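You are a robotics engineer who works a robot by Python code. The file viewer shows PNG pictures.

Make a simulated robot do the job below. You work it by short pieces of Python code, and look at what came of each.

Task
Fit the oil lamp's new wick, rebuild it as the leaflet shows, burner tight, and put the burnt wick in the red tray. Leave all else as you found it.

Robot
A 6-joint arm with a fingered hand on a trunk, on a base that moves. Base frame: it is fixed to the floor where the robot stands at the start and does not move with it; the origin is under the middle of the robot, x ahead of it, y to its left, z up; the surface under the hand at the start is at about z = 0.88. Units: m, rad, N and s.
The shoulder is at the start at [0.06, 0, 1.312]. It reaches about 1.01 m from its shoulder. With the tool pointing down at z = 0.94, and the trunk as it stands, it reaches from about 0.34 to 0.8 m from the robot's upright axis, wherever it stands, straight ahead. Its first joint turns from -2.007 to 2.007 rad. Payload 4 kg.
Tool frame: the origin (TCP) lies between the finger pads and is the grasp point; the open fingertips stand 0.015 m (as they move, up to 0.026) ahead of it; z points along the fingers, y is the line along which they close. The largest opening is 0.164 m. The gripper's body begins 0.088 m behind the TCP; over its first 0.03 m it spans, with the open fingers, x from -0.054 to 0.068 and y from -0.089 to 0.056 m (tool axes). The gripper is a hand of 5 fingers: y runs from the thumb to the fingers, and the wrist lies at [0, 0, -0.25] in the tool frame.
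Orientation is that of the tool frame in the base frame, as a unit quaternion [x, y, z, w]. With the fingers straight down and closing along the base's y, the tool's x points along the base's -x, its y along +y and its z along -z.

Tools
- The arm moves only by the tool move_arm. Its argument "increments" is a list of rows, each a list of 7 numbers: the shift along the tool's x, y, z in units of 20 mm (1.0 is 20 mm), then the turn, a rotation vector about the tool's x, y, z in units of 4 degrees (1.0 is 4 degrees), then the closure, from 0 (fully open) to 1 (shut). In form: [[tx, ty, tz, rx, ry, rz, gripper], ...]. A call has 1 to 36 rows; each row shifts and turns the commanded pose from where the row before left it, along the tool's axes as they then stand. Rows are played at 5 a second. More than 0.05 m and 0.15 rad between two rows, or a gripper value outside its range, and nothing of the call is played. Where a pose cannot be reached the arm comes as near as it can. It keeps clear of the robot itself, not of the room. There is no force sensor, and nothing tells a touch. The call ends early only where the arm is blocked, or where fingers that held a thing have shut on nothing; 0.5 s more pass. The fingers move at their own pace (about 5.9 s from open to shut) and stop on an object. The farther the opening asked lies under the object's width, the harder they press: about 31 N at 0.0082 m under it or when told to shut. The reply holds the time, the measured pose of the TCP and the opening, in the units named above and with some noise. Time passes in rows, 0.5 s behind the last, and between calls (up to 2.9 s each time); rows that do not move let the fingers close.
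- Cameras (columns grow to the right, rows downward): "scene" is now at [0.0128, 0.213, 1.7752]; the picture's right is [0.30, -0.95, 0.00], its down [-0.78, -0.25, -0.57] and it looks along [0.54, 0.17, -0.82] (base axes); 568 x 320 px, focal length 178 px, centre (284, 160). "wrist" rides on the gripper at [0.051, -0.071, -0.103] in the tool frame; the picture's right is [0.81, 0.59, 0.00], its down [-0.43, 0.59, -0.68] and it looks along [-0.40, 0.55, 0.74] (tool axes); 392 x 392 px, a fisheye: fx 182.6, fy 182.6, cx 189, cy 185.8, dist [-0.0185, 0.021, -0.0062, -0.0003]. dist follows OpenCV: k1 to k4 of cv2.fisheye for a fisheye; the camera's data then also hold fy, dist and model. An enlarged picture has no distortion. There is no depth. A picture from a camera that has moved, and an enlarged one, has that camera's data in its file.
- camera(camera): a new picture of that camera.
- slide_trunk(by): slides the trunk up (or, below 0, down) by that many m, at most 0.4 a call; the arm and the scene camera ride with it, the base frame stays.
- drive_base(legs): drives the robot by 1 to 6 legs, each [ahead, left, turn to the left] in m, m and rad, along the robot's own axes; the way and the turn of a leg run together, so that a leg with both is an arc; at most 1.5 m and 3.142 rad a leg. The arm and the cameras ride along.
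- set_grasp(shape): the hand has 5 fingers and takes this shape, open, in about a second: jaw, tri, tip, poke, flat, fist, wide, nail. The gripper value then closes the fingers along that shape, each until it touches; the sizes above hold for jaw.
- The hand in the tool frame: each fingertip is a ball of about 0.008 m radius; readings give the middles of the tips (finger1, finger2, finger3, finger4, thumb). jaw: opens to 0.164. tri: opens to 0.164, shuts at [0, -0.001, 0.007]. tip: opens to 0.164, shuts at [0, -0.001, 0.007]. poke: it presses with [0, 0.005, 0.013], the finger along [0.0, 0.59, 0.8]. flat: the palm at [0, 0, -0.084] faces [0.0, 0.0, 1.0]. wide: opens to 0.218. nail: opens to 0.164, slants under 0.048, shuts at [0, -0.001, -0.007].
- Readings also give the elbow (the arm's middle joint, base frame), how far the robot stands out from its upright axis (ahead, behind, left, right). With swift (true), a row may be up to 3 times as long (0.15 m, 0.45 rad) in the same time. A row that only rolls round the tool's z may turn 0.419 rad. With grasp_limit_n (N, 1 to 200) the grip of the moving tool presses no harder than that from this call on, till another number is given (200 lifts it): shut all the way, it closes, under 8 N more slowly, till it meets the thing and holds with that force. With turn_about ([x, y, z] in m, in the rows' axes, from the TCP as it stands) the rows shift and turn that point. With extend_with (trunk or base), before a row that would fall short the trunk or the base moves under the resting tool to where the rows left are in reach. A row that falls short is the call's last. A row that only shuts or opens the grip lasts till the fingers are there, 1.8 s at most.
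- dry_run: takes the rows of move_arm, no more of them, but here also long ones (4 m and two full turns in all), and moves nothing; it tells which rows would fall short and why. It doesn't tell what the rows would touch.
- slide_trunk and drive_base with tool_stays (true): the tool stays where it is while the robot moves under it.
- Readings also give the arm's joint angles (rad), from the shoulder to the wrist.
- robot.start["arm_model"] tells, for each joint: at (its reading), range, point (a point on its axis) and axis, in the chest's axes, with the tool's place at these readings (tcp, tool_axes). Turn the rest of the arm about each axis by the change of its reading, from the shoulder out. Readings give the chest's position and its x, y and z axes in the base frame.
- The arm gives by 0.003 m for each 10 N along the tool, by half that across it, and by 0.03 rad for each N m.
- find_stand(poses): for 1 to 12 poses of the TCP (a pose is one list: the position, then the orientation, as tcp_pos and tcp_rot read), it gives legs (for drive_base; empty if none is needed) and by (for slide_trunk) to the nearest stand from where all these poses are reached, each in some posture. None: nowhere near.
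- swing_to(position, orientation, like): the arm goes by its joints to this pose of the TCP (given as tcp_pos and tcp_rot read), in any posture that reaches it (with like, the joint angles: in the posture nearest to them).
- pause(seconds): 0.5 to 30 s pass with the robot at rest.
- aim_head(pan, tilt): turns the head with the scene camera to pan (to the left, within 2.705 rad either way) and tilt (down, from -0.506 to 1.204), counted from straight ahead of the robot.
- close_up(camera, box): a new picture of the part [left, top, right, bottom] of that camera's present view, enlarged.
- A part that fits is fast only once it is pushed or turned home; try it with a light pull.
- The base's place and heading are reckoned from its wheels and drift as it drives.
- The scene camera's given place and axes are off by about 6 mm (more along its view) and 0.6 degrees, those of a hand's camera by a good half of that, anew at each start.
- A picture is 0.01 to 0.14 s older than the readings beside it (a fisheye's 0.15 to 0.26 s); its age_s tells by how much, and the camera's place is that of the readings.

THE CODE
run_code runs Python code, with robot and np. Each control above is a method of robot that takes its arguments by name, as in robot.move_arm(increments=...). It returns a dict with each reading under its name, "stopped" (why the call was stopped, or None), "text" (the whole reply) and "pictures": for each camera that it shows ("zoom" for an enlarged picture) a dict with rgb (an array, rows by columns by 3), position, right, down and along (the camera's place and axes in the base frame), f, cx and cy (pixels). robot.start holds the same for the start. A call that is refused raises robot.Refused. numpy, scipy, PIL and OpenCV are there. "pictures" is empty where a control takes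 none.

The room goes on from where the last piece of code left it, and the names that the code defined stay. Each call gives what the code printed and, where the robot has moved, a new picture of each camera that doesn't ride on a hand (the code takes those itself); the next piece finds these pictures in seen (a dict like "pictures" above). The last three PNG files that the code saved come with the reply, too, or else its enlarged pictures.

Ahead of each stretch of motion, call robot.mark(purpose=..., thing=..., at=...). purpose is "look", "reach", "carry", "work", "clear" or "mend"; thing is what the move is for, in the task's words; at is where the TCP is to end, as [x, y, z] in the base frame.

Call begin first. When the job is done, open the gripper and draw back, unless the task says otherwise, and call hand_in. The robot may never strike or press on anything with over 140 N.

Request:
begin()

```text
The code runs in /workdir/runs/start0.
time: 0.0
tcp_pos: [0.3311, 0.4994, 1.2368]
tcp_rot: [0.0, 1.0, -0.001, 0.0]
grip_width: 0.1638
shape: jaw
fingertips: [[0.0853, -0.0274, 0.0064], [0.0529, 0.0728, 0.0065], [-0.0529, 0.0735, 0.0061], [-0.0859, -0.0283, 0.0075], [-0.0001, -0.0905, 0.0072]]
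joint angles: [-1.072, 0.422, 0.0, 1.571, 0.0, 1.147, -0.499]
elbow: [0.1452, 0.1586, 1.6195]
trunk travel left (down, up): [-0.84, 0.15]
robot x, y, heading: [-0.0004, -0.0039, -0.001]
stands out: [0.428, 0.308, 0.584, 0.308]
chest position: [0.0005, 0.0032, 1.311]
chest axes: [[1.0, 0.0, -0.0006], [0.0, 1.0, -0.0026], [0.0006, 0.0026, 1.0]]
head pan, tilt: [0.309, 0.963]
at 0 s; pictures: scene
```

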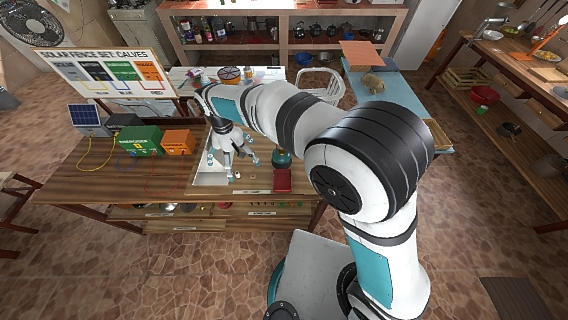

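```python
from PIL import Image
print(robot.start.keys())
print(robot.start['arm_model'])
def save(p,name,scale=1):
    im=Image.fromarray(p['rgb'])
    if scale!=1: im=im.resize((int(im.width*scale),int(im.height*scale)),Image.LANCZOS)
    im.save(name)
r=robot.close_up(camera='scene',box=[180,110,320,210])
print(r['text']); z=r['pictures']['zoom']; print({k:v for k,v in z.items() if k!='rgb'},z['rgb'].shape)
save(z,'a.png')
r=robot.camera(camera='wrist'); w=r['pictures']['wrist']; print({k:v for k,v in w.items() if k!='rgb'}); save(w,'b.png',2)
```

```text
dict_keys(['stopped', 'text', 'time', 'tcp_pos', 'tcp_rot', 'grip_width', 'shape', 'fingertips', 'joint angles', 'elbow', 'trunk travel left (down, up)', 'robot x, y, heading', 'stands out', 'chest position', 'chest axes', 'head pan, tilt', 'pictures', 'arm_model'])
{'at': [-1.07128, 0.42254, 0.0, 1.57115, 0.00087, 1.14651, -0.49986], 'range': [[-1.95477, 1.95477], [-0.31416, 2.70526], [0.0, 0.0], [0.03491, 2.56563], [-2.86234, 2.86234], [-1.41372, 1.41372], [-3.00197, 3.00197]], 'point': [[0.0593, -0.0031, -0.0996], [0.0592, -0.0034, 0.0004], [0.0799, 0.0345, 0.097], [0.1453, 0.154, 0.3066], [0.2095, 0.2716, 0.2893], [0.3297, 0.4919, 0.1772], [0.3297, 0.4922, 0.1072]], 'axis': [[0.0006, 0.0026, -1.0], [-0.8778, 0.479, 0.0007], [0.0, 0.0, 0.0], [-0.8778, 0.479, 0.0007], [0.4371, 0.8015, -0.4081], [-0.8776, 0.4793, 0.0014], [0.0006, 0.0042, -1.0]], 'slides': [False, False, False, False, False, False, False], 'tcp': [0.3298, 0.493, -0.0729], 'tool_axes': [[-1.0, 0.0, -0.0006], [0.0, 1.0, 0.0042], [0.0006, 0.0042, -1.0]]}
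3.20 times; it has an f, cx and cy of its own
{'position': array([0.0128, 0.213 , 1.7752]), 'right': array([ 0.3047, -0.9524,  0.0023]), 'down': array([-0.7824, -0.2517, -0.5696]), 'along': array([ 0.5431,  0.1718, -0.8219]), 'f': 570.6, 'cx': 392.8, 'cy': 160.0, 'age_s': 0.029} (320, 568, 3)
{'position': array([0.2777, 0.4279, 1.3388]), 'right': array([-8.077e-01,  5.896e-01,  5.000e-04]), 'down': array([0.4346, 0.5949, 0.6761]), 'along': array([ 0.3984,  0.5464, -0.7367]), 'f': 182.6, 'cx': 189.0, 'cy': 185.8, 'fy': 182.6, 'dist': array([-0.0185,  0.021 , -0.0062, -0.0003]), 'model': 'fisheye', 'age_s': 0.237}
at 0 s; pictures: a.png, b.png
```

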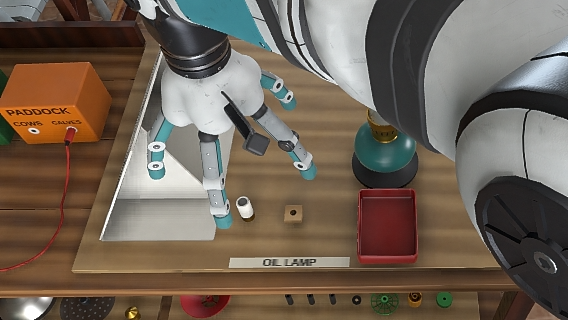

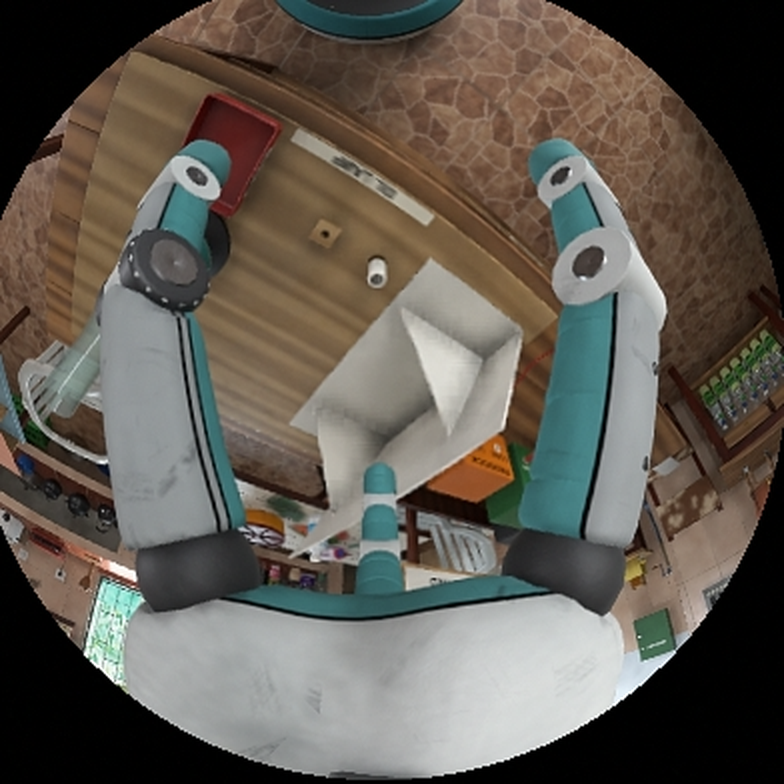

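```python
def zoom(cam,box,name,scale=1):
    r=robot.close_up(camera=cam,box=box); z=r['pictures']['zoom']; save(z,name,scale); return z
z1=zoom('scene',[185,120,280,200],'a.png',2)
z2=zoom('wrist',[130,110,290,290],'b.png',2)
z3=zoom('wrist',[0,40,200,240],'c.png',2)
```

```text
at 0 s; pictures: a.png, b.png, c.png
```

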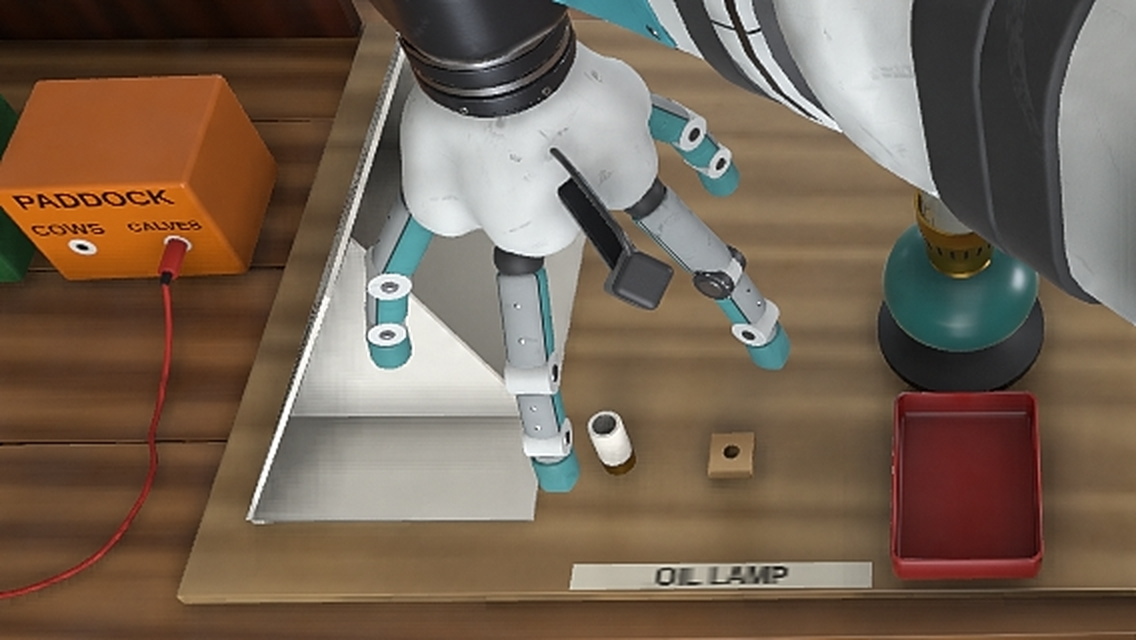

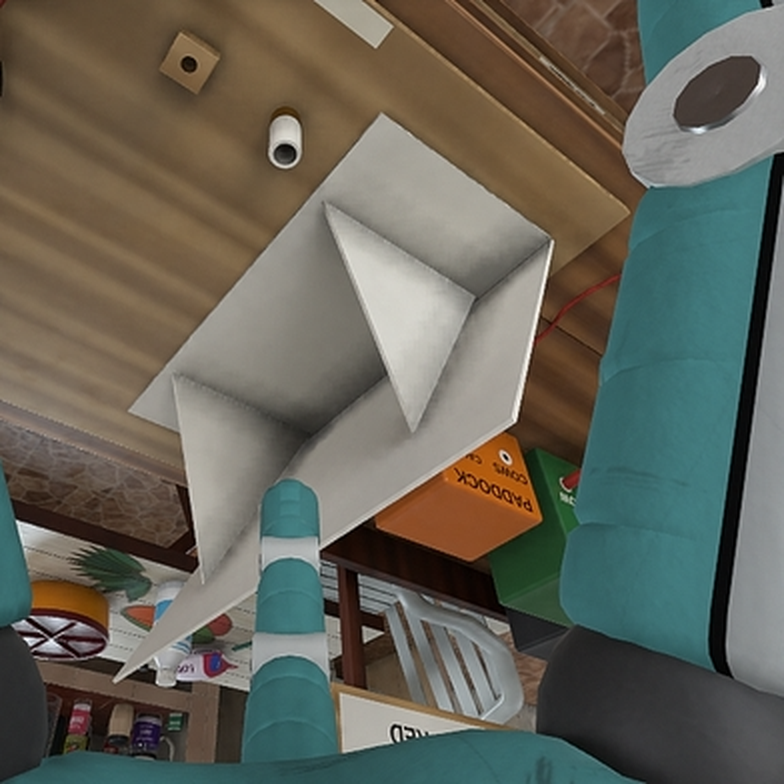

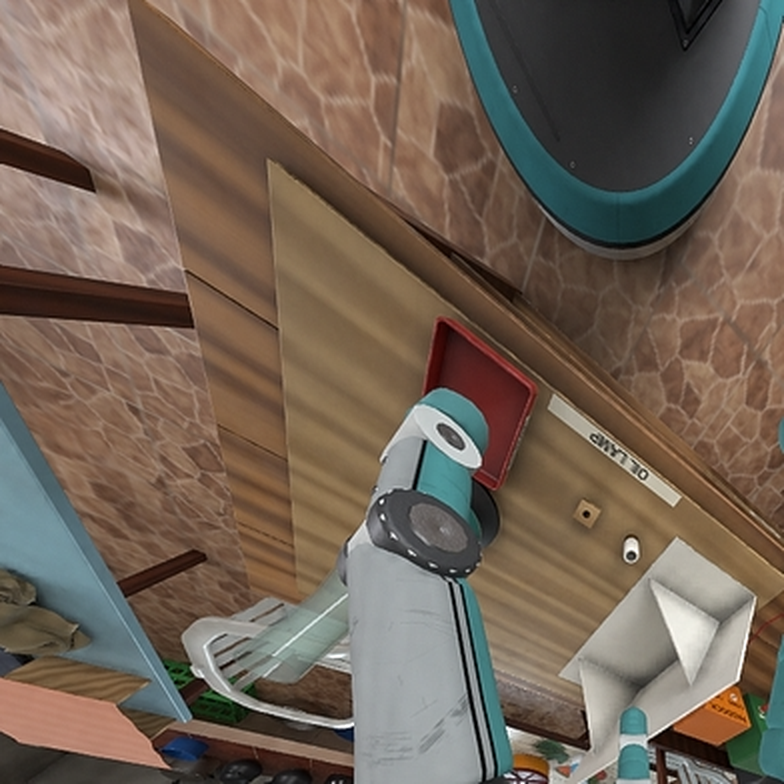

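```python
import cv2
from scipy.spatial.transform import Rotation as Rot
np.set_printoptions(precision=4,suppress=True)
def ray(p,u,v,s=1):
    u=(u+0.5)/s-0.5 if s!=1 else u; v=(v+0.5)/s-0.5 if s!=1 else v
    if p.get('model')=='fisheye':
        K=np.array([[p['f'],0,p['cx']],[0,p['fy'],p['cy']],[0,0,1.]])
        xd=(u-p['cx'])/p['f']; yd=(v-p['cy'])/p['fy']; td=np.hypot(xd,yd); t=td; k=p['dist']
        for _ in range(30): t=td/(1+k[0]*t**2+k[1]*t**4+k[2]*t**6+k[3]*t**8)
        d=np.sin(t)*(xd*p['right']+yd*p['down'])/max(td,1e-9)+np.cos(t)*p['along']
    else:
        d=(u-p['cx'])/p['f']*np.array(p['right'])+(v-p['cy'])/p['f']*np.array(p['down'])+np.array(p['along'])
    return np.array(p['position']),d/np.linalg.norm(d)
def onz(p,u,v,z,s=1):
    o,d=ray(p,u,v,s); return o+d*(z-o[2])/d[2]
def tri(*rays):
    A=np.zeros((3,3));b=np.zeros(3)
    for o,d in rays:
        M=np.eye(3)-np.outer(d,d);A+=M;b+=M@o
    x=np.linalg.solve(A,b)
    return x,[round(float(np.linalg.norm(np.cross(x-o,d))),4) for o,d in rays]
def proj(p,X,s=1):
    d=np.array(X)-p['position']; x,y,z=d@p['right'],d@p['down'],d@p['along']
    if p.get('model')=='fisheye':
        r=np.hypot(x,y);t=np.arctan2(r,z);k=p['dist'];td=t*(1+k[0]*t**2+k[1]*t**4+k[2]*t**6+k[3]*t**8)
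        u,v=p['cx']+p['f']*td*x/r,p['cy']+p['fy']*td*y/r
    else: u,v=p['cx']+p['f']*x/z,p['cy']+p['f']*y/z
    return np.array([(u+.5)*s-.5,(v+.5)*s-.5])
print({k:v for k,v in z2.items() if k!='rgb'})
for n,a,b in [('plate near right',(534,519),(381,113)),('plate near left',(250,520),(553,241)),('wick top',(604,423),(285,155)),('block hole',(731,452),(189,64)),('board top near',(327,298),(514,423)),('mat corner',(179,597),(630,209))]:
    print(n,tri(ray(z1,*a,2),ray(z2,*b,2)))
for n,b in [('plate far right',(128,410)),('gusset',(326,203)),('gus2',(175,376))]: print(n,onz(z2,*b,0.885,2))
print('lamp base',onz(z1,960,330,0.89,2),'tray',onz(z1,967,485,0.9,2))
print(ray(z2,113,683,2))
```

```text
{'position': array([0.2777, 0.4279, 1.3388]), 'right': array([-0.8077,  0.5896,  0.0005]), 'down': array([0.4346, 0.5949, 0.6761]), 'along': array([ 0.3984,  0.5464, -0.7367]), 'f': 316.7, 'cx': 143.1, 'cy': 158.3, 'age_s': 0.237}
plate near right (array([0.341 , 0.6325, 0.9013]), [0.0017, 0.0017])
plate near left (array([0.2817, 0.818 , 0.8988]), [0.001, 0.001])
wick top (array([0.4005, 0.597 , 0.952 ]), [0.0021, 0.0021])
block hole (array([0.4202, 0.5185, 0.9245]), [0.0016, 0.0016])
board top near (array([0.3305, 0.68  , 1.1549]), [0.0007, 0.0007])
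mat corner (array([0.2192, 0.8311, 0.8936]), [0.003, 0.003])
plate far right [0.7506 0.7737 0.885 ]
gusset [0.4204 0.6794 0.885 ]
gus2 [0.6691 0.7631 0.885 ]
lamp base [0.5847 0.4101 0.89  ] tray [0.4565 0.3627 0.9   ]
(array([0.2777, 0.4279, 1.3388]), array([ 0.7337,  0.6136, -0.2917]))
at 0 s; pictures: none, as the robot has not moved
```

```python
s0=robot.start['pictures']['scene']
a=onz(z1,179,597,0.897,2); b=onz(z1,1130,594,0.897,2); d=(a-b); th=np.arctan2(-d[0],d[1]); print('table heading',th)
U=np.array([np.cos(th),np.sin(th),0]);V=np.array([-np.sin(th),np.cos(th),0]);Z=np.array([0,0,1.])
def uv(X): return np.array([X@U,X@V,X[2]])
def xy(u,v,z): return u*U+v*V+z*Z
L=onz(z1,960,330,0.905,2);print('lamp',L,uv(L))
o,d=ray(z3,265,665,2); t=((L-o)[:2]@d[:2])/(d[:2]@d[:2]); print('chimney top',o+t*d)
z4=zoom('scene',[0,90,340,280],'a.png',2)
z5=zoom('scene',[250,135,315,200],'b.png',2)
z6=zoom('wrist',[10,150,70,220],'c.png',2)
```

```text
table heading 0.31404238748541885
lamp [0.575  0.4067 0.905 ] [0.6726 0.2092 0.905 ]
chimney top [0.5747 0.4031 1.2035]
at 0 s; pictures: a.png, b.png, c.png
```

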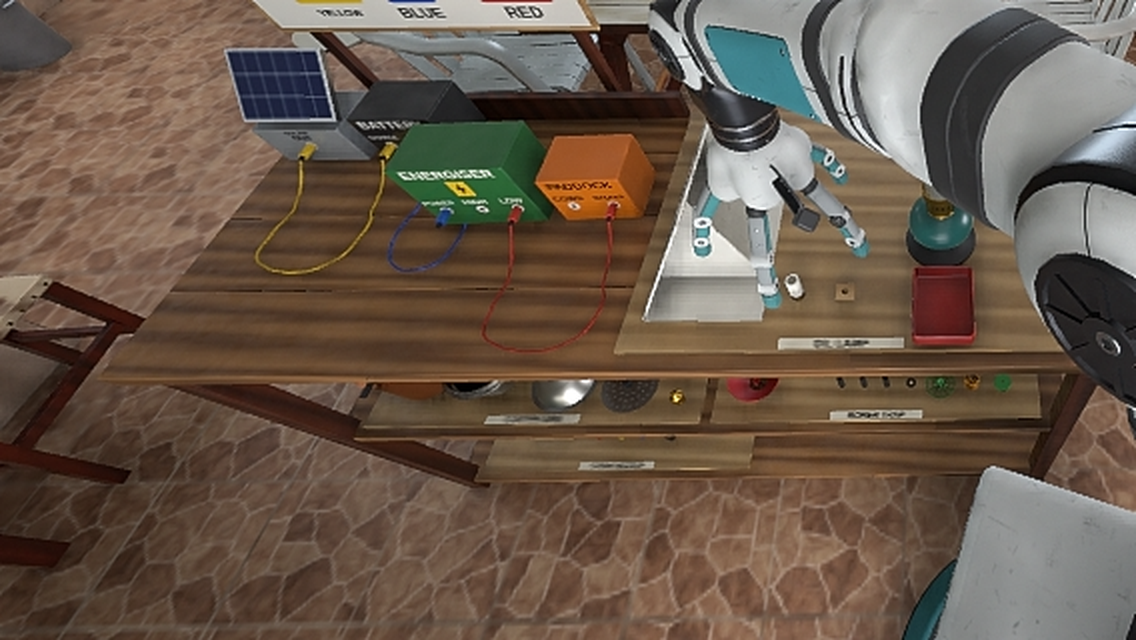

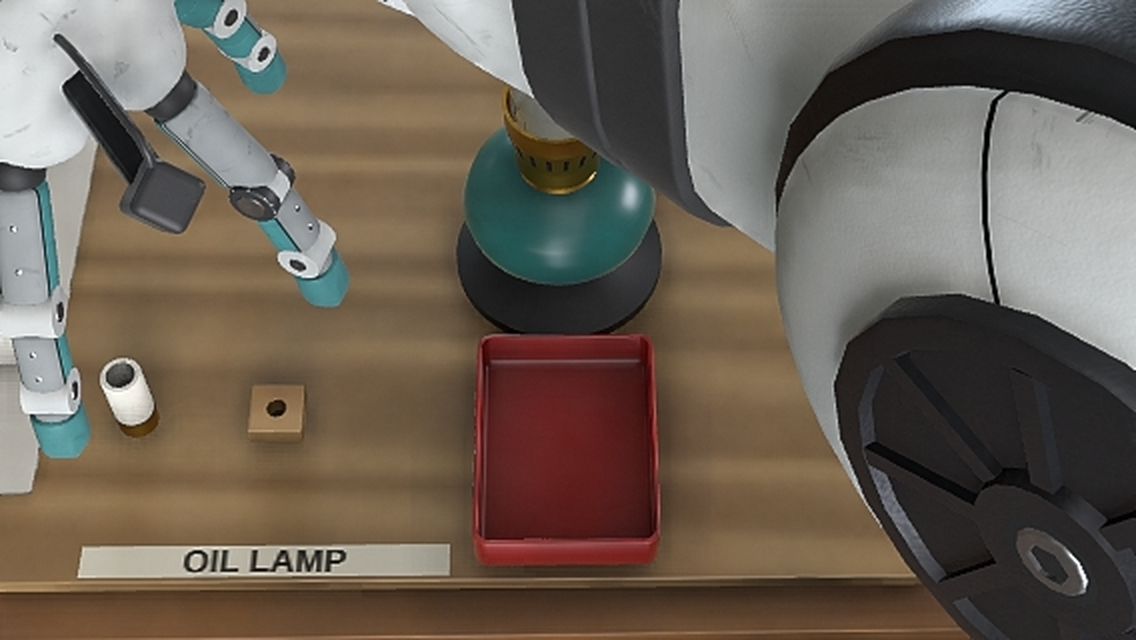

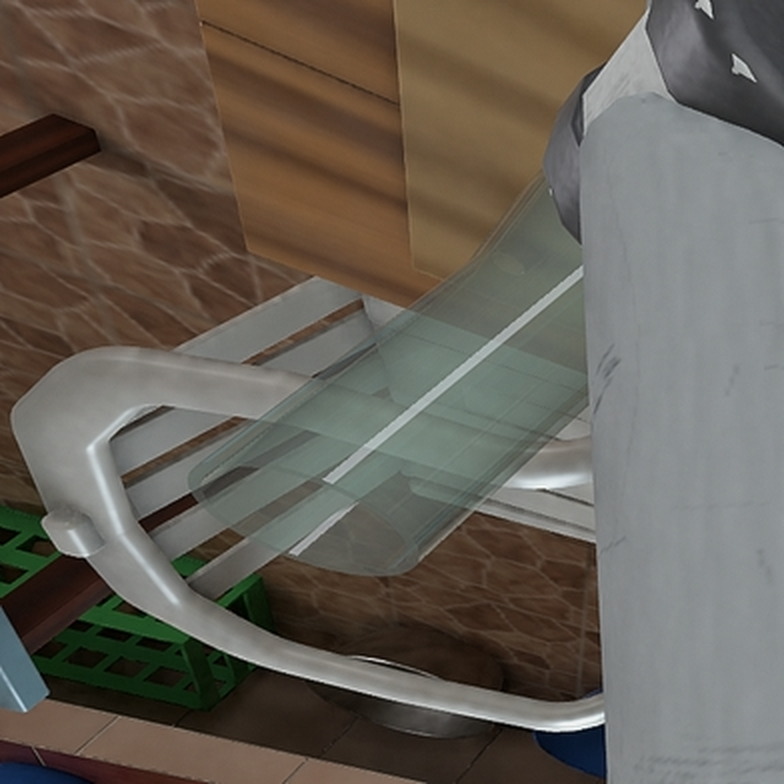

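```python
print('edge',uv(onz(z4,600,379,0.88,2)),uv(onz(z4,105,379,0.88,2)))
d=V*0.46
robot.mark(purpose='look',thing='leaflet',at=robot.start['tcp_pos'])
r=robot.drive_base(legs=[[float(d[0]),float(d[1]),0]],tool_stays=True); print(r['text']); last=r
```

```text
edge [0.4291 0.7422 0.88  ] [0.4318 1.515  0.88  ]
time: 9.7
tcp_pos: [0.3293, 0.5082, 1.2362]
tcp_rot: [-0.007, 1.0, -0.001, -0.001]
grip_width: 0.1638
shape: jaw
fingertips: [[0.0853, -0.0274, 0.0064], [0.0529, 0.0728, 0.0065], [-0.0529, 0.0735, 0.0061], [-0.0859, -0.0283, 0.0075], [-0.0001, -0.0905, 0.0072]]
joint angles: [-0.147, 0.035, 0.0, 2.082, -0.002, 1.025, -1.424]
elbow: [-0.0306, 0.4497, 1.6645]
trunk travel left (down, up): [-0.84, 0.15]
robot x, y, heading: [-0.1408, 0.4409, 0.012]
stands out: [0.57, 0.317, 0.308, 0.308]
chest position: [-0.1419, 0.4407, 1.3118]
chest axes: [[0.9999, 0.0144, -0.0008], [-0.0144, 0.9999, -0.0013], [0.0008, 0.0013, 1.0]]
head pan, tilt: [0.309, 0.963]
at 10 s; pictures: scene
```

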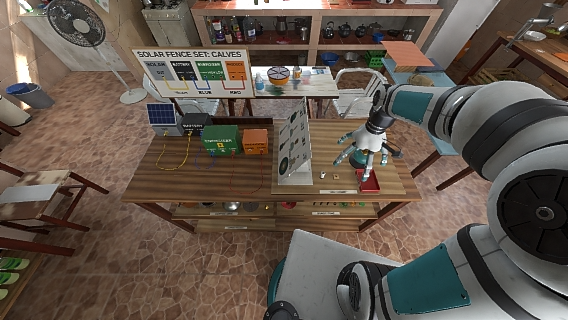

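```python
s1=seen['scene']
za=zoom('scene',[265,92,325,182],'a.png',3)
zb=zoom('scene',[270,92,320,145],'b.png',2)
zc=zoom('scene',[270,128,320,181],'c.png',2)
print({k:v for k,v in za.items() if k!='rgb'})
```

```text
{'position': array([-0.1331,  0.6506,  1.7755]), 'right': array([ 0.3185, -0.9479,  0.001 ]), 'down': array([-0.7789, -0.2622, -0.5697]), 'along': array([ 0.5403,  0.1807, -0.8218]), 'f': 634.0, 'cx': 244.9, 'cy': 241.8, 'age_s': 0.043}
at 10 s; pictures: a.png, b.png, c.png
```

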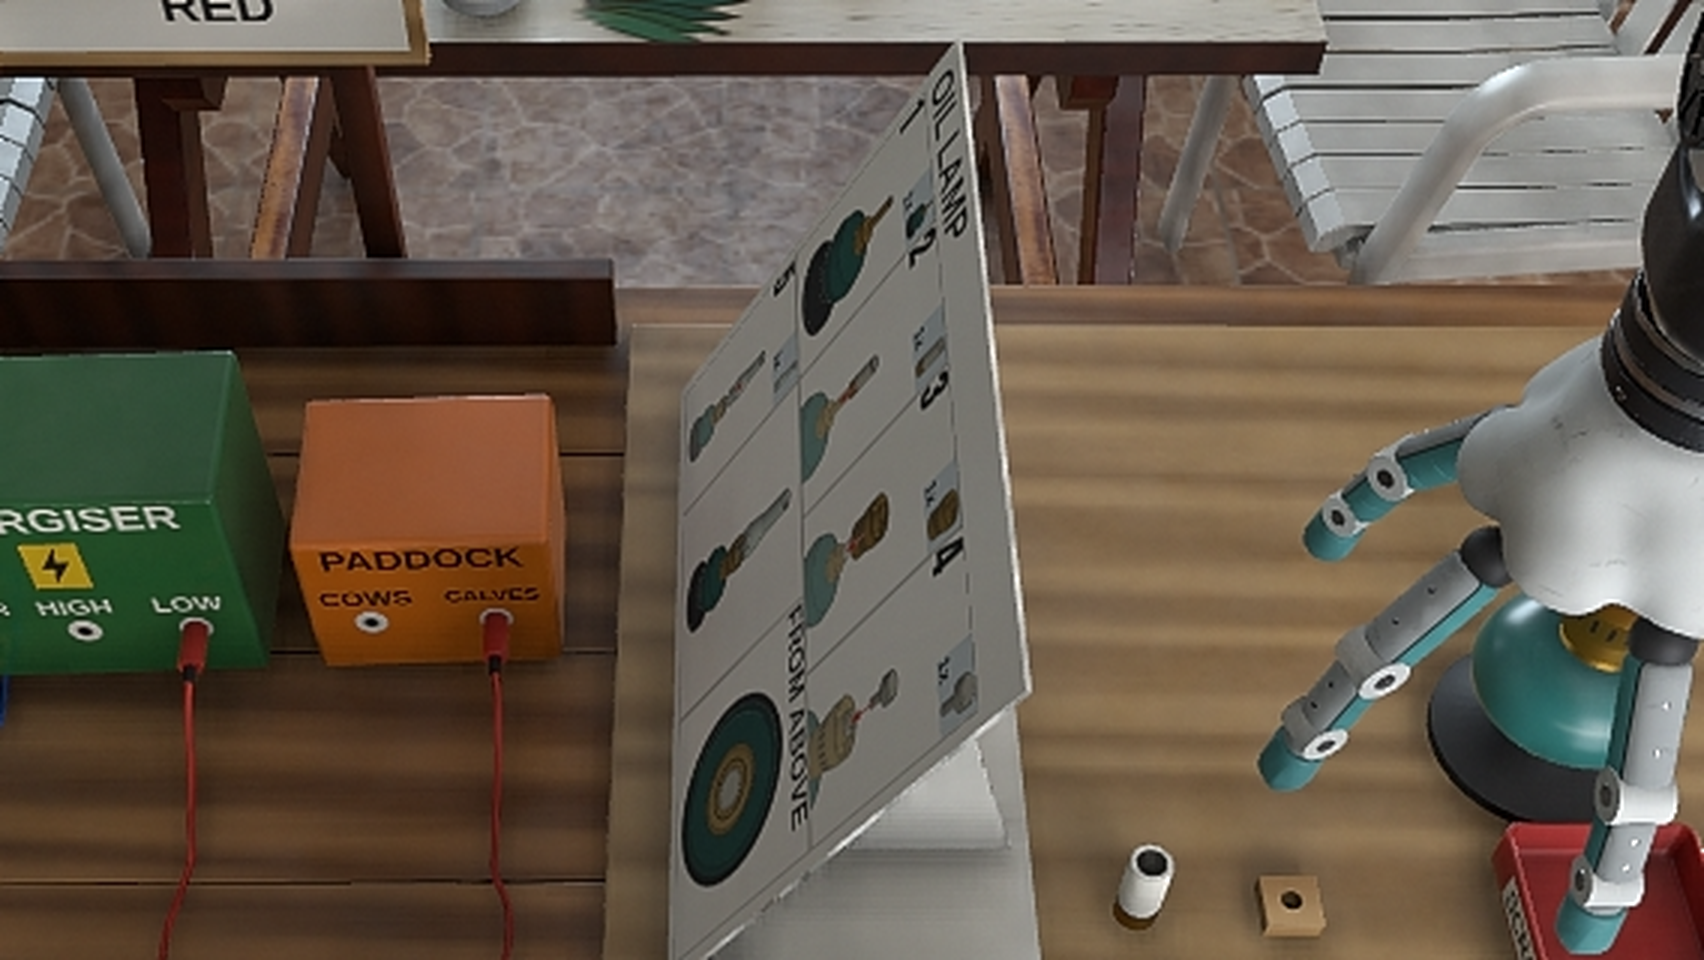

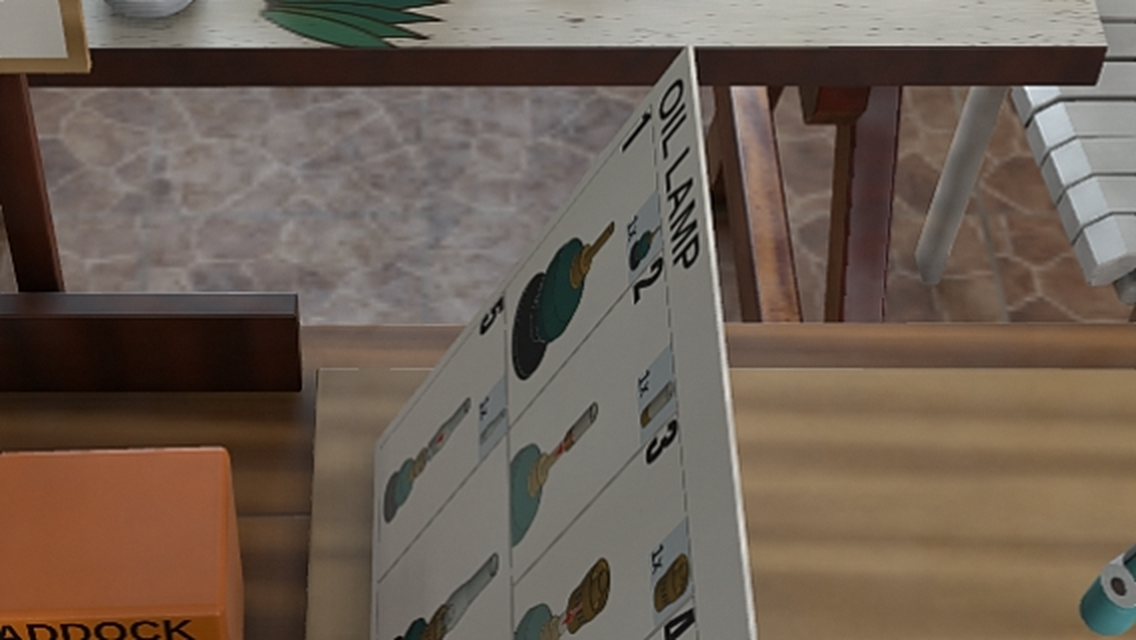

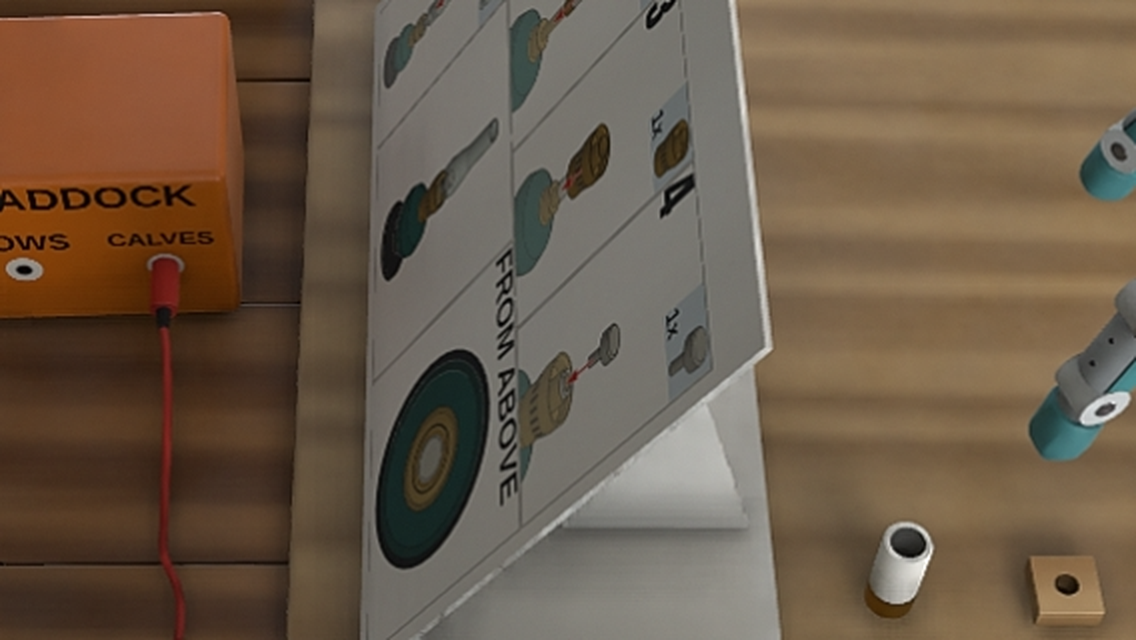

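```python
def avgzoom(cam,box,n=4):
    zs=[robot.close_up(camera=cam,box=box)['pictures']['zoom'] for _ in range(n)]
    z=dict(zs[0]); z['rgb']=np.mean([q['rgb'] for q in zs],0).astype(np.uint8); return z
zs=[avgzoom('scene',[270,y,320,y+40],3) for y in (92,118,146)]
# corners in za (x3): TL, TR, BR, BL
cs=np.float32([proj(s1,ray(za,*c,3)[0]+ray(za,*c,3)[1]) for c in [(956,42),(1026,692),(668,978),(683,390)]])
W,H=1680,1180
Hm=cv2.getPerspectiveTransform(np.float32([[0,0],[W,0],[W,H],[0,H]]),cs)
out=np.zeros((H,W,3),np.uint8)
for z in zs:
    k=z['f']/s1['f']; A=np.array([[k,0,z['cx']-k*s1['cx']],[0,k,z['cy']-k*s1['cy']],[0,0,1]])
    w_=cv2.warpPerspective(z['rgb'],A@Hm,(W,H),flags=cv2.WARP_INVERSE_MAP|cv2.INTER_CUBIC)
    m=cv2.warpPerspective(np.ones(z['rgb'].shape[:2],np.uint8),A@Hm,(W,H),flags=cv2.WARP_INVERSE_MAP)
    m=cv2.erode(m,np.ones((15,15)))>0; out[m]=w_[m]
out=np.clip(out*1.9,0,255).astype(np.uint8)
Image.fromarray(out).save('leaflet.png')
```

```text
at 10 s; pictures: leaflet.png
```

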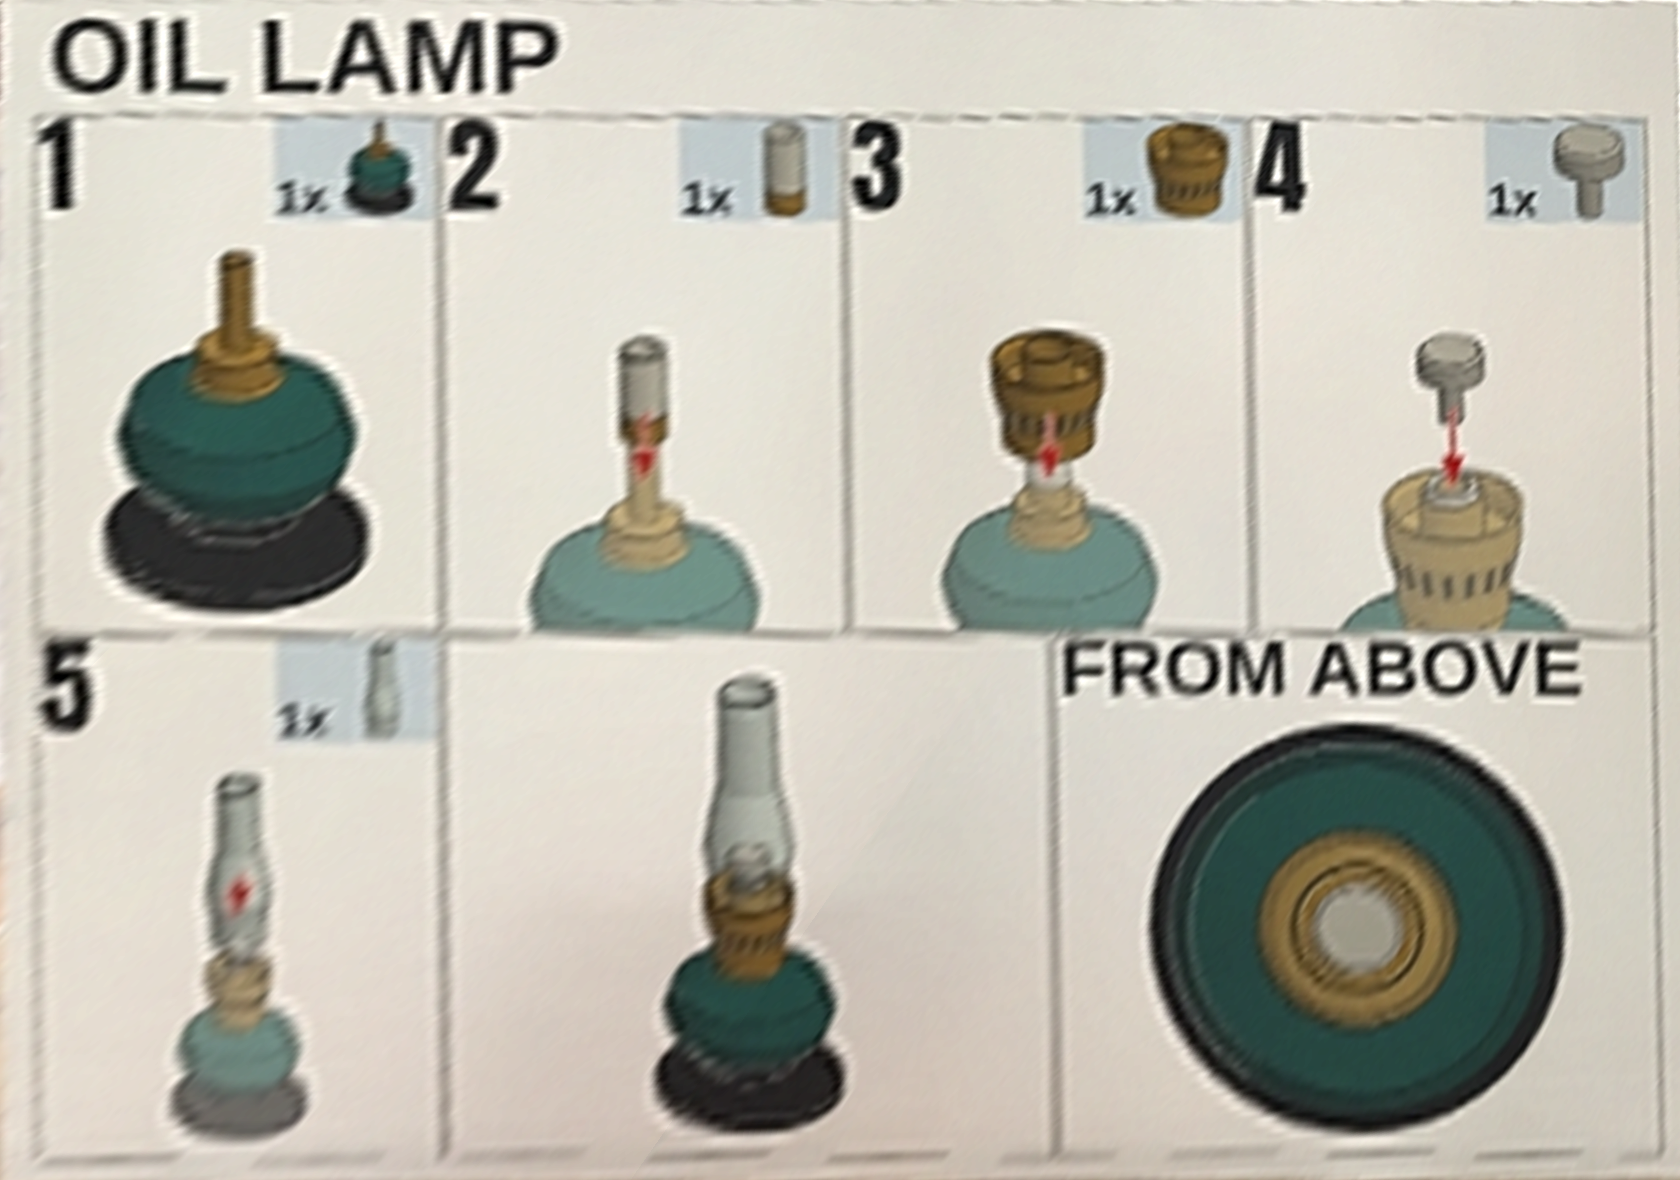

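```python
w0=w
rs=[robot.camera(camera='wrist') for _ in range(5)]
print(rs[0].keys())
for r in rs: p=r['pictures']['wrist']; print(p['position'],p['along'],p['right'])
w1=rs[0]['pictures']['wrist']
z2b=zoom('wrist',[130,110,290,290],'a.png',2)
z7=zoom('scene',[305,135,395,200],'b.png',2)
z6b=zoom('wrist',[10,150,70,220],'c.png',2)
```

```text
dict_keys(['stopped', 'text', 'taken', 'pictures'])
[0.2797 0.4383 1.3383] [ 0.389   0.5515 -0.7379] [-0.8171  0.5764  0.0001]
[0.2797 0.4383 1.3383] [ 0.389   0.5515 -0.7379] [-0.8171  0.5764  0.0001]
[0.2797 0.4383 1.3383] [ 0.389   0.5515 -0.7379] [-0.8171  0.5764  0.0001]
[0.2797 0.4383 1.3383] [ 0.389   0.5515 -0.7379] [-0.8171  0.5764  0.0001]
[0.2797 0.4383 1.3383] [ 0.389   0.5515 -0.7379] [-0.8171  0.5764  0.0001]
at 10 s; pictures: a.png, b.png, c.png
```

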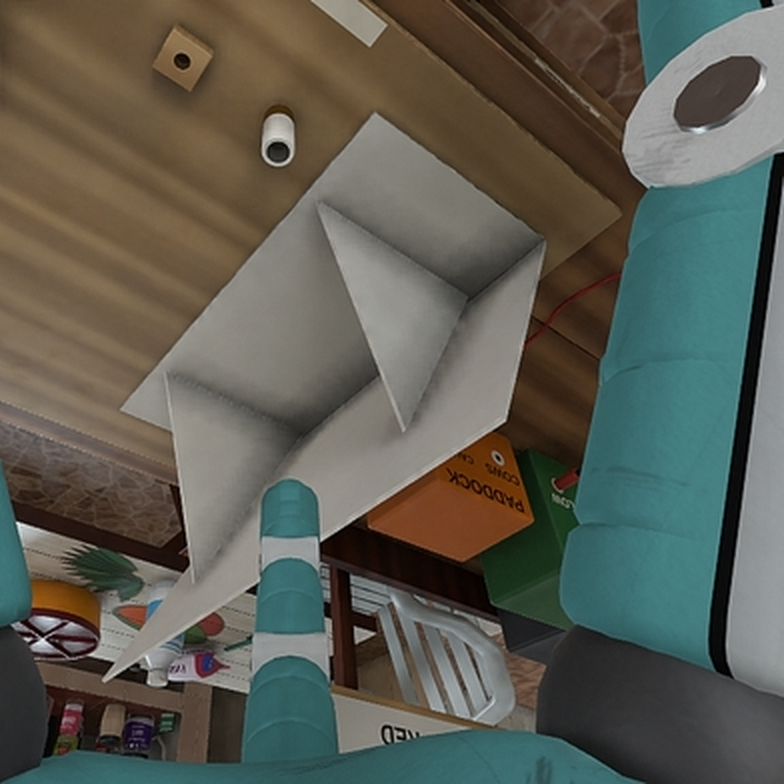

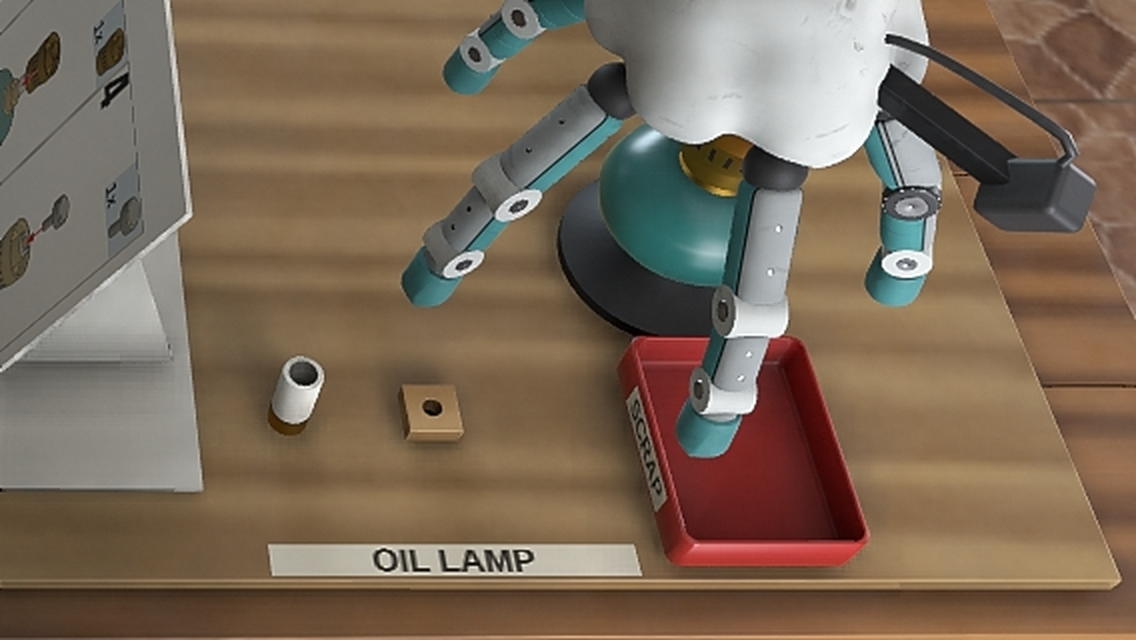

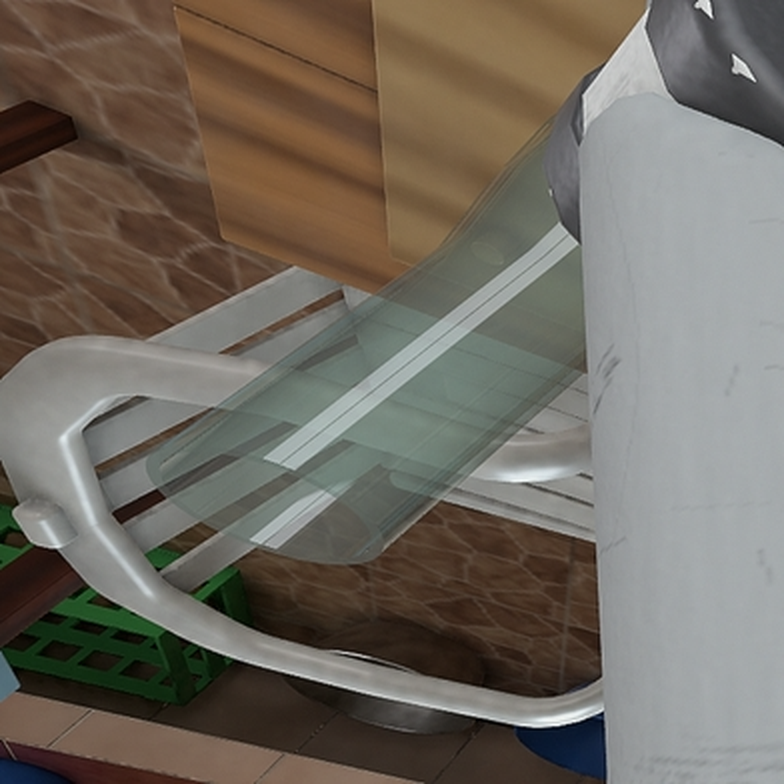

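```python
obs={'plateNR':[(z1,534,519),(z2,381,113),(z2b,375,112),(z7,202,491)],
 'wicktop':[(z1,604,423),(z2,285,155),(z2b,277,153),(z7,303,373)],
 'hole':[(z1,731,452),(z2,189,64),(z2b,182,61),(z7,432,407)],
 'boardTN':[(z1,327,298),(z2,514,423),(z2b,505,421),(z7,189,215)]}
for n,o in obs.items():
    R_=[ray(p,a,b,2) for p,a,b in o]
    print(n,tri(*R_),'| scene only',tri(R_[0],R_[3]),'| now',tri(R_[2],R_[3]))
print('tray corners',[tri(ray(z5,*a,2),ray(z7,*b,2)) for a,b in [((481,336),(632,337)),((654,336),(800,337)),((660,540),(872,541)),((478,540),(683,541))]])
print('font',tri(ray(z5,559,200,2),ray(z7,712,200,2)))
# arm model
am=robot.start['arm_model']
def fk(q):
    T=np.eye(4)
    for i in range(7):
        a=np.array(am['axis'][i]); 
        if not a.any(): continue
        a=a/np.linalg.norm(a);p=np.array(am['point'][i]);R=Rot.from_rotvec(a*(q[i]-am['at'][i])).as_matrix()
        M=np.eye(4);M[:3,:3]=R;M[:3,3]=p-R@p;T=T@M
    return T[:3,:3]@np.array(am['tcp'])+T[:3,3],T[:3,:3]@np.array(am['tool_axes']).T
from scipy.optimize import least_squares
CAMAZ0=np.degrees(np.arctan2(-0.071,-0.051))%360
def Rz(az): # tool down, wrist camera at azimuth az (deg, base frame)
    return Rot.from_euler('z',az-CAMAZ0,degrees=True)*Rot.from_quat([0,1,0,0])
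def ik(P,R,dz=0,q0=None):
    C=np.array(last['chest position'])+[0,0,dz];A=np.array(last['chest axes']).T
    q0=np.array(last['joint angles'] if q0 is None else q0,float)
    def f(q):
        p,M=fk(q);return np.r_[C+A@p-P,0.3*(Rot.from_matrix(A@M)*R.inv()).as_rotvec(),q[2]]
    s=least_squares(f,q0);return s.x.round(2),round(float(np.linalg.norm(s.fun)),4)
for dz in (0,0.06,0.1):
    print(dz)
    for n,P in [('over chim',[0.575,0.405,1.27]),('burner',[0.575,0.405,1.03]),('tray',[0.456,0.363,0.95]),('wick',[0.40,0.6,0.93]),('spot',xy(0.74,0.37,1.03)),('spot',xy(0.74,0.37,1.22))]:
        print('  ',n,ik(np.array(P),Rz(200),dz))
```

```text
plateNR (array([0.3446, 0.6415, 0.8862]), [0.002, 0.0036, 0.0029, 0.0007]) | scene only (array([0.3465, 0.6423, 0.8838]), [0.0012, 0.0012]) | now (array([0.3434, 0.6426, 0.889 ]), [0.001, 0.001])
wicktop (array([0.4075, 0.6062, 0.9348]), [0.0012, 0.0037, 0.0028, 0.0005]) | scene only (array([0.407 , 0.6064, 0.9359]), [0.0008, 0.0008]) | now (array([0.4063, 0.6069, 0.9378]), [0.0014, 0.0014])
hole (array([0.4329, 0.5286, 0.8954]), [0.0013, 0.0048, 0.0028, 0.0008]) | scene only (array([0.4323, 0.5295, 0.8969]), [0.0001, 0.0001]) | now (array([0.4322, 0.5302, 0.8985]), [0.0008, 0.0008])
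boardTN (array([0.3301, 0.6808, 1.1556]), [0.0015, 0.0012, 0.0029, 0.0017]) | scene only (array([0.3306, 0.681 , 1.1526]), [0.0003, 0.0003]) | now (array([0.329 , 0.6813, 1.1573]), [0.002, 0.002])
tray corners [(array([0.5041, 0.43  , 0.9144]), [0.0001, 0.0001]), (array([0.5386, 0.3361, 0.9089]), [0.0007, 0.0007]), (array([0.4128, 0.2959, 0.9154]), [0.0007, 0.0007]), (array([0.3854, 0.3896, 0.9084]), [0.0001, 0.0001])]
font (array([0.5794, 0.407 , 0.9597]), [0.0007, 0.0007])
0
   over chim (array([ 0.06,  0.69,  0.  ,  1.08, -0.  ,  1.38, -1.02]), 0.0)
   burner (array([ 0.06,  0.95,  0.  ,  1.25, -0.  ,  0.94, -1.02]), 0.0)
   tray (array([ 0.15,  0.85,  0.  ,  1.72, -0.  ,  0.58, -1.11]), 0.0)
   wick (array([-0.31,  0.83, -0.  ,  1.83, -0.  ,  0.48, -0.65]), 0.0)
   spot (array([-0.19,  1.03,  0.  ,  1.09, -0.  ,  1.02, -0.76]), 0.0)
   spot (array([-0.19,  0.82, -0.  ,  0.98, -0.  ,  1.34, -0.76]), 0.0)
0.06
   over chim (array([ 0.06,  0.72,  0.  ,  1.17, -0.  ,  1.25, -1.02]), 0.0)
   burner (array([ 0.07,  1.05,  0.  ,  1.22, -0.  ,  0.86, -1.02]), 0.0)
   tray (array([ 0.15,  0.98, -0.  ,  1.66, -0.  ,  0.5 , -1.11]), 0.0)
   wick (array([-0.31,  0.98, -0.  ,  1.76, -0.  ,  0.4 , -0.65]), 0.0)
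   spot (array([-0.19,  1.14,  0.  ,  1.06, -0.  ,  0.95, -0.76]), 0.0)
   spot (array([-0.19,  0.87,  0.  ,  1.05, -0.  ,  1.22, -0.76]), 0.0)
0.1
   over chim (array([ 0.06,  0.76, -0.  ,  1.21, -0.  ,  1.17, -1.02]), 0.0)
   burner (array([ 0.07,  1.13, -0.  ,  1.19, -0.  ,  0.82, -1.02]), 0.0)
   tray (array([ 0.15,  1.08, -0.  ,  1.6 , -0.  ,  0.46, -1.11]), 0.0)
   wick (array([-0.31,  1.08, -0.  ,  1.7 , -0.  ,  0.36, -0.65]), 0.0)
   spot (array([-0.19,  1.22, -0.  ,  1.02, -0.  ,  0.91, -0.76]), 0.0)
   spot (array([-0.19,  0.91, -0.  ,  1.08, -0.  ,  1.15, -0.76]), 0.0)
at 10 s; pictures: none, as the robot has not moved
```

```python
Lxy=np.array([0.5794,0.407])
pts=[(147,468),(165,500),(210,532),(260,553),(320,564),(365,561),(383,545),(360,510),(300,472),(230,452),(175,450)]
def fitcirc_z(p,pts,z,s=2):
    P=np.array([onz(p,a,b,z,s) for a,b in pts])[:,:2]
    r=least_squares(lambda x:np.linalg.norm(P-x[:2],axis=1)-x[2],np.r_[P.mean(0),0.02]);return r.x,float(np.std(r.fun))
for zz in (1.18,1.19,1.2,1.21): print(zz,fitcirc_z(z6b,pts,zz))
from scipy.spatial.transform import Slerp
cur={'P':np.array(last['tcp_pos']),'R':Rot.from_quat(last['tcp_rot']),'g':0.0}
log=[]
def G(wd): return float(np.clip(1-wd/0.164,0,1))
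def path(P0,wps,rad=0.04):
    pts=[np.array(P0,float)]+[np.array(w_,float) for w_ in wps]; out=[pts[0]]
    for i in range(1,len(pts)-1):
        a,b,c=pts[i-1],pts[i],pts[i+1]; la,lc=np.linalg.norm(a-b),np.linalg.norm(c-b)
        rr=rad[i-1] if hasattr(rad,'__len__') else rad
        ra=min(rr,la*(1 if i==1 else .5));rc=min(rr,lc*(1 if i==len(pts)-2 else .5))
        A=b+(a-b)/la*ra;C=b+(c-b)/lc*rc
        for t in np.linspace(0,1,20): out.append((1-t)**2*A+2*t*(1-t)*b+t*t*C)
    out.append(pts[-1]); out=np.array(out); s=np.r_[0,np.cumsum(np.linalg.norm(np.diff(out,axis=0),axis=1))]
    return out,s
def ease(n,ramp=0.3):
    t=(np.arange(n)+.5)/n; v=np.minimum(1,np.minimum(t,1-t)/ramp); v=np.sin(v*np.pi/2); return np.cumsum(v)/v.sum()
def plan(wps,R=None,g=None,v=0.12,n=None,rad=0.04,gspan=(0,0.01),rspan=(0,1)):
    out,s=path(cur['P'],wps,rad); R=cur['R'] if R is None else R; g=cur['g'] if g is None else g
    rv=(R*cur['R'].inv()).as_rotvec()
    if n is None: n=int(max(2,np.ceil(s[-1]/v*5),np.ceil(np.linalg.norm(rv)/(rspan[1]-rspan[0])/0.11)))
    res=[]
    for e in ease(n):
        P=np.array([np.interp(e*s[-1],s,out[:,k]) for k in range(3)])
        er=np.clip((e-rspan[0])/(rspan[1]-rspan[0]),0,1);eg=np.clip((e-gspan[0])/(gspan[1]-gspan[0]),0,1)
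        res.append((P,Rot.from_rotvec(rv*er)*cur['R'],cur['g']+(g-cur['g'])*eg))
    return res
def rows_of(ps):
    P,R=cur['P'],cur['R'];rows=[]
    for P2,R2,g in ps:
        rows.append([*map(float,R.inv().apply(P2-P)/0.02),*map(float,np.degrees((R.inv()*R2).as_rotvec())/4),float(g)]);P,R=P2,R2
    return rows
def status(r):
    P=np.array(r['tcp_pos']);R=Rot.from_quat(r['tcp_rot'])
    print('t',r['time'],'stopped',r['stopped'],'tcp',P,'err mm',((P-cur['P'])*1000).round(1),'rot err deg',np.degrees((R*cur['R'].inv()).as_rotvec()).round(2),'w',r['grip_width'],'q',r['joint angles'],'trunk',r['trunk travel left (down, up)'])
def play(ps,**kw):
    global last
    r=robot.move_arm(increments=rows_of(ps),**kw); last=r
    cur['P'],cur['R'],cur['g']=ps[-1]; log.append((dict(cur),{k:v for k,v in r.items() if k!='pictures'})); status(r); return r
def go(wps,kw={},**k): return play(plan(wps,**k),**kw)
ps=plan([[0.45,0.455,1.262],[*Lxy,1.255]],R=Rz(236),g=G(0.085))
print(robot.dry_run(increments=rows_of(ps))['text'])
```

```text
1.18 (array([0.6317, 0.4103, 0.0213]), 0.0007230047630506701)
1.19 (array([0.6095, 0.4121, 0.0199]), 0.0006773316889476596)
1.2 (array([0.5873, 0.4138, 0.0186]), 0.0006316586148446213)
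1.21 (array([0.565 , 0.4156, 0.0172]), 0.0005859855407416368)
every row is in reach
fingertips at the last pose, as now bent (base frame): [[0.494, 0.376, 1.248], [0.523, 0.478, 1.248], [0.629, 0.481, 1.248], [0.664, 0.381, 1.248], [0.581, 0.316, 1.248]]
at 10 s; pictures: scene
```

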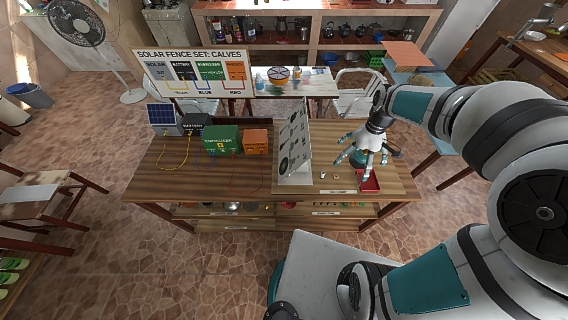

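```python
robot.mark(purpose='reach',thing='chimney',at=[0.579,0.411,1.17])
r=go([[0.45,0.455,1.255],[0.579,0.411,1.245]],R=Rz(236),g=G(0.075),v=0.14)
print(r['text']); print(r['pictures'].keys())
wA=robot.camera(camera='wrist')['pictures']['wrist']; save(wA,'a.png',2)
zA=zoom('scene',[330,100,410,175],'b.png',2)
```

```text
t 13.0 stopped None tcp [0.5778 0.408  1.2463] err mm [-1.2 -3.   1.3] rot err deg [0.11 0.12 0.14] w 0.0735 q [0.065, 0.703, 0.0, 1.108, 0.002, 1.33, -1.653] trunk [-0.84, 0.15]
time: 13.0
tcp_pos: [0.5778, 0.408, 1.2463]
tcp_rot: [-0.016, 1.0, 0.001, -0.001]
grip_width: 0.0735
shape: jaw
fingertips: [[0.043, -0.0135, 0.0069], [0.0268, 0.0363, 0.0076], [-0.0275, 0.0362, 0.0076], [-0.0428, -0.0134, 0.0071], [0.0, -0.0453, 0.0068]]
joint angles: [0.065, 0.703, 0.0, 1.108, 0.002, 1.33, -1.653]
elbow: [0.1762, 0.4294, 1.5555]
joints allow a turn about the tool's z of: [4.538, -1.222]
trunk travel left (down, up): [-0.84, 0.15]
robot x, y, heading: [-0.1407, 0.4409, 0.012]
stands out: [0.801, 0.317, 0.308, 0.308]
chest position: [-0.14, 0.4425, 1.3119]
chest axes: [[0.9999, 0.0144, -0.0021], [-0.0144, 0.9999, -0.0007], [0.002, 0.0007, 1.0]]
head pan, tilt: [0.309, 0.963]
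dict_keys([])
at 13 s; pictures: scene, a.png, b.png
```

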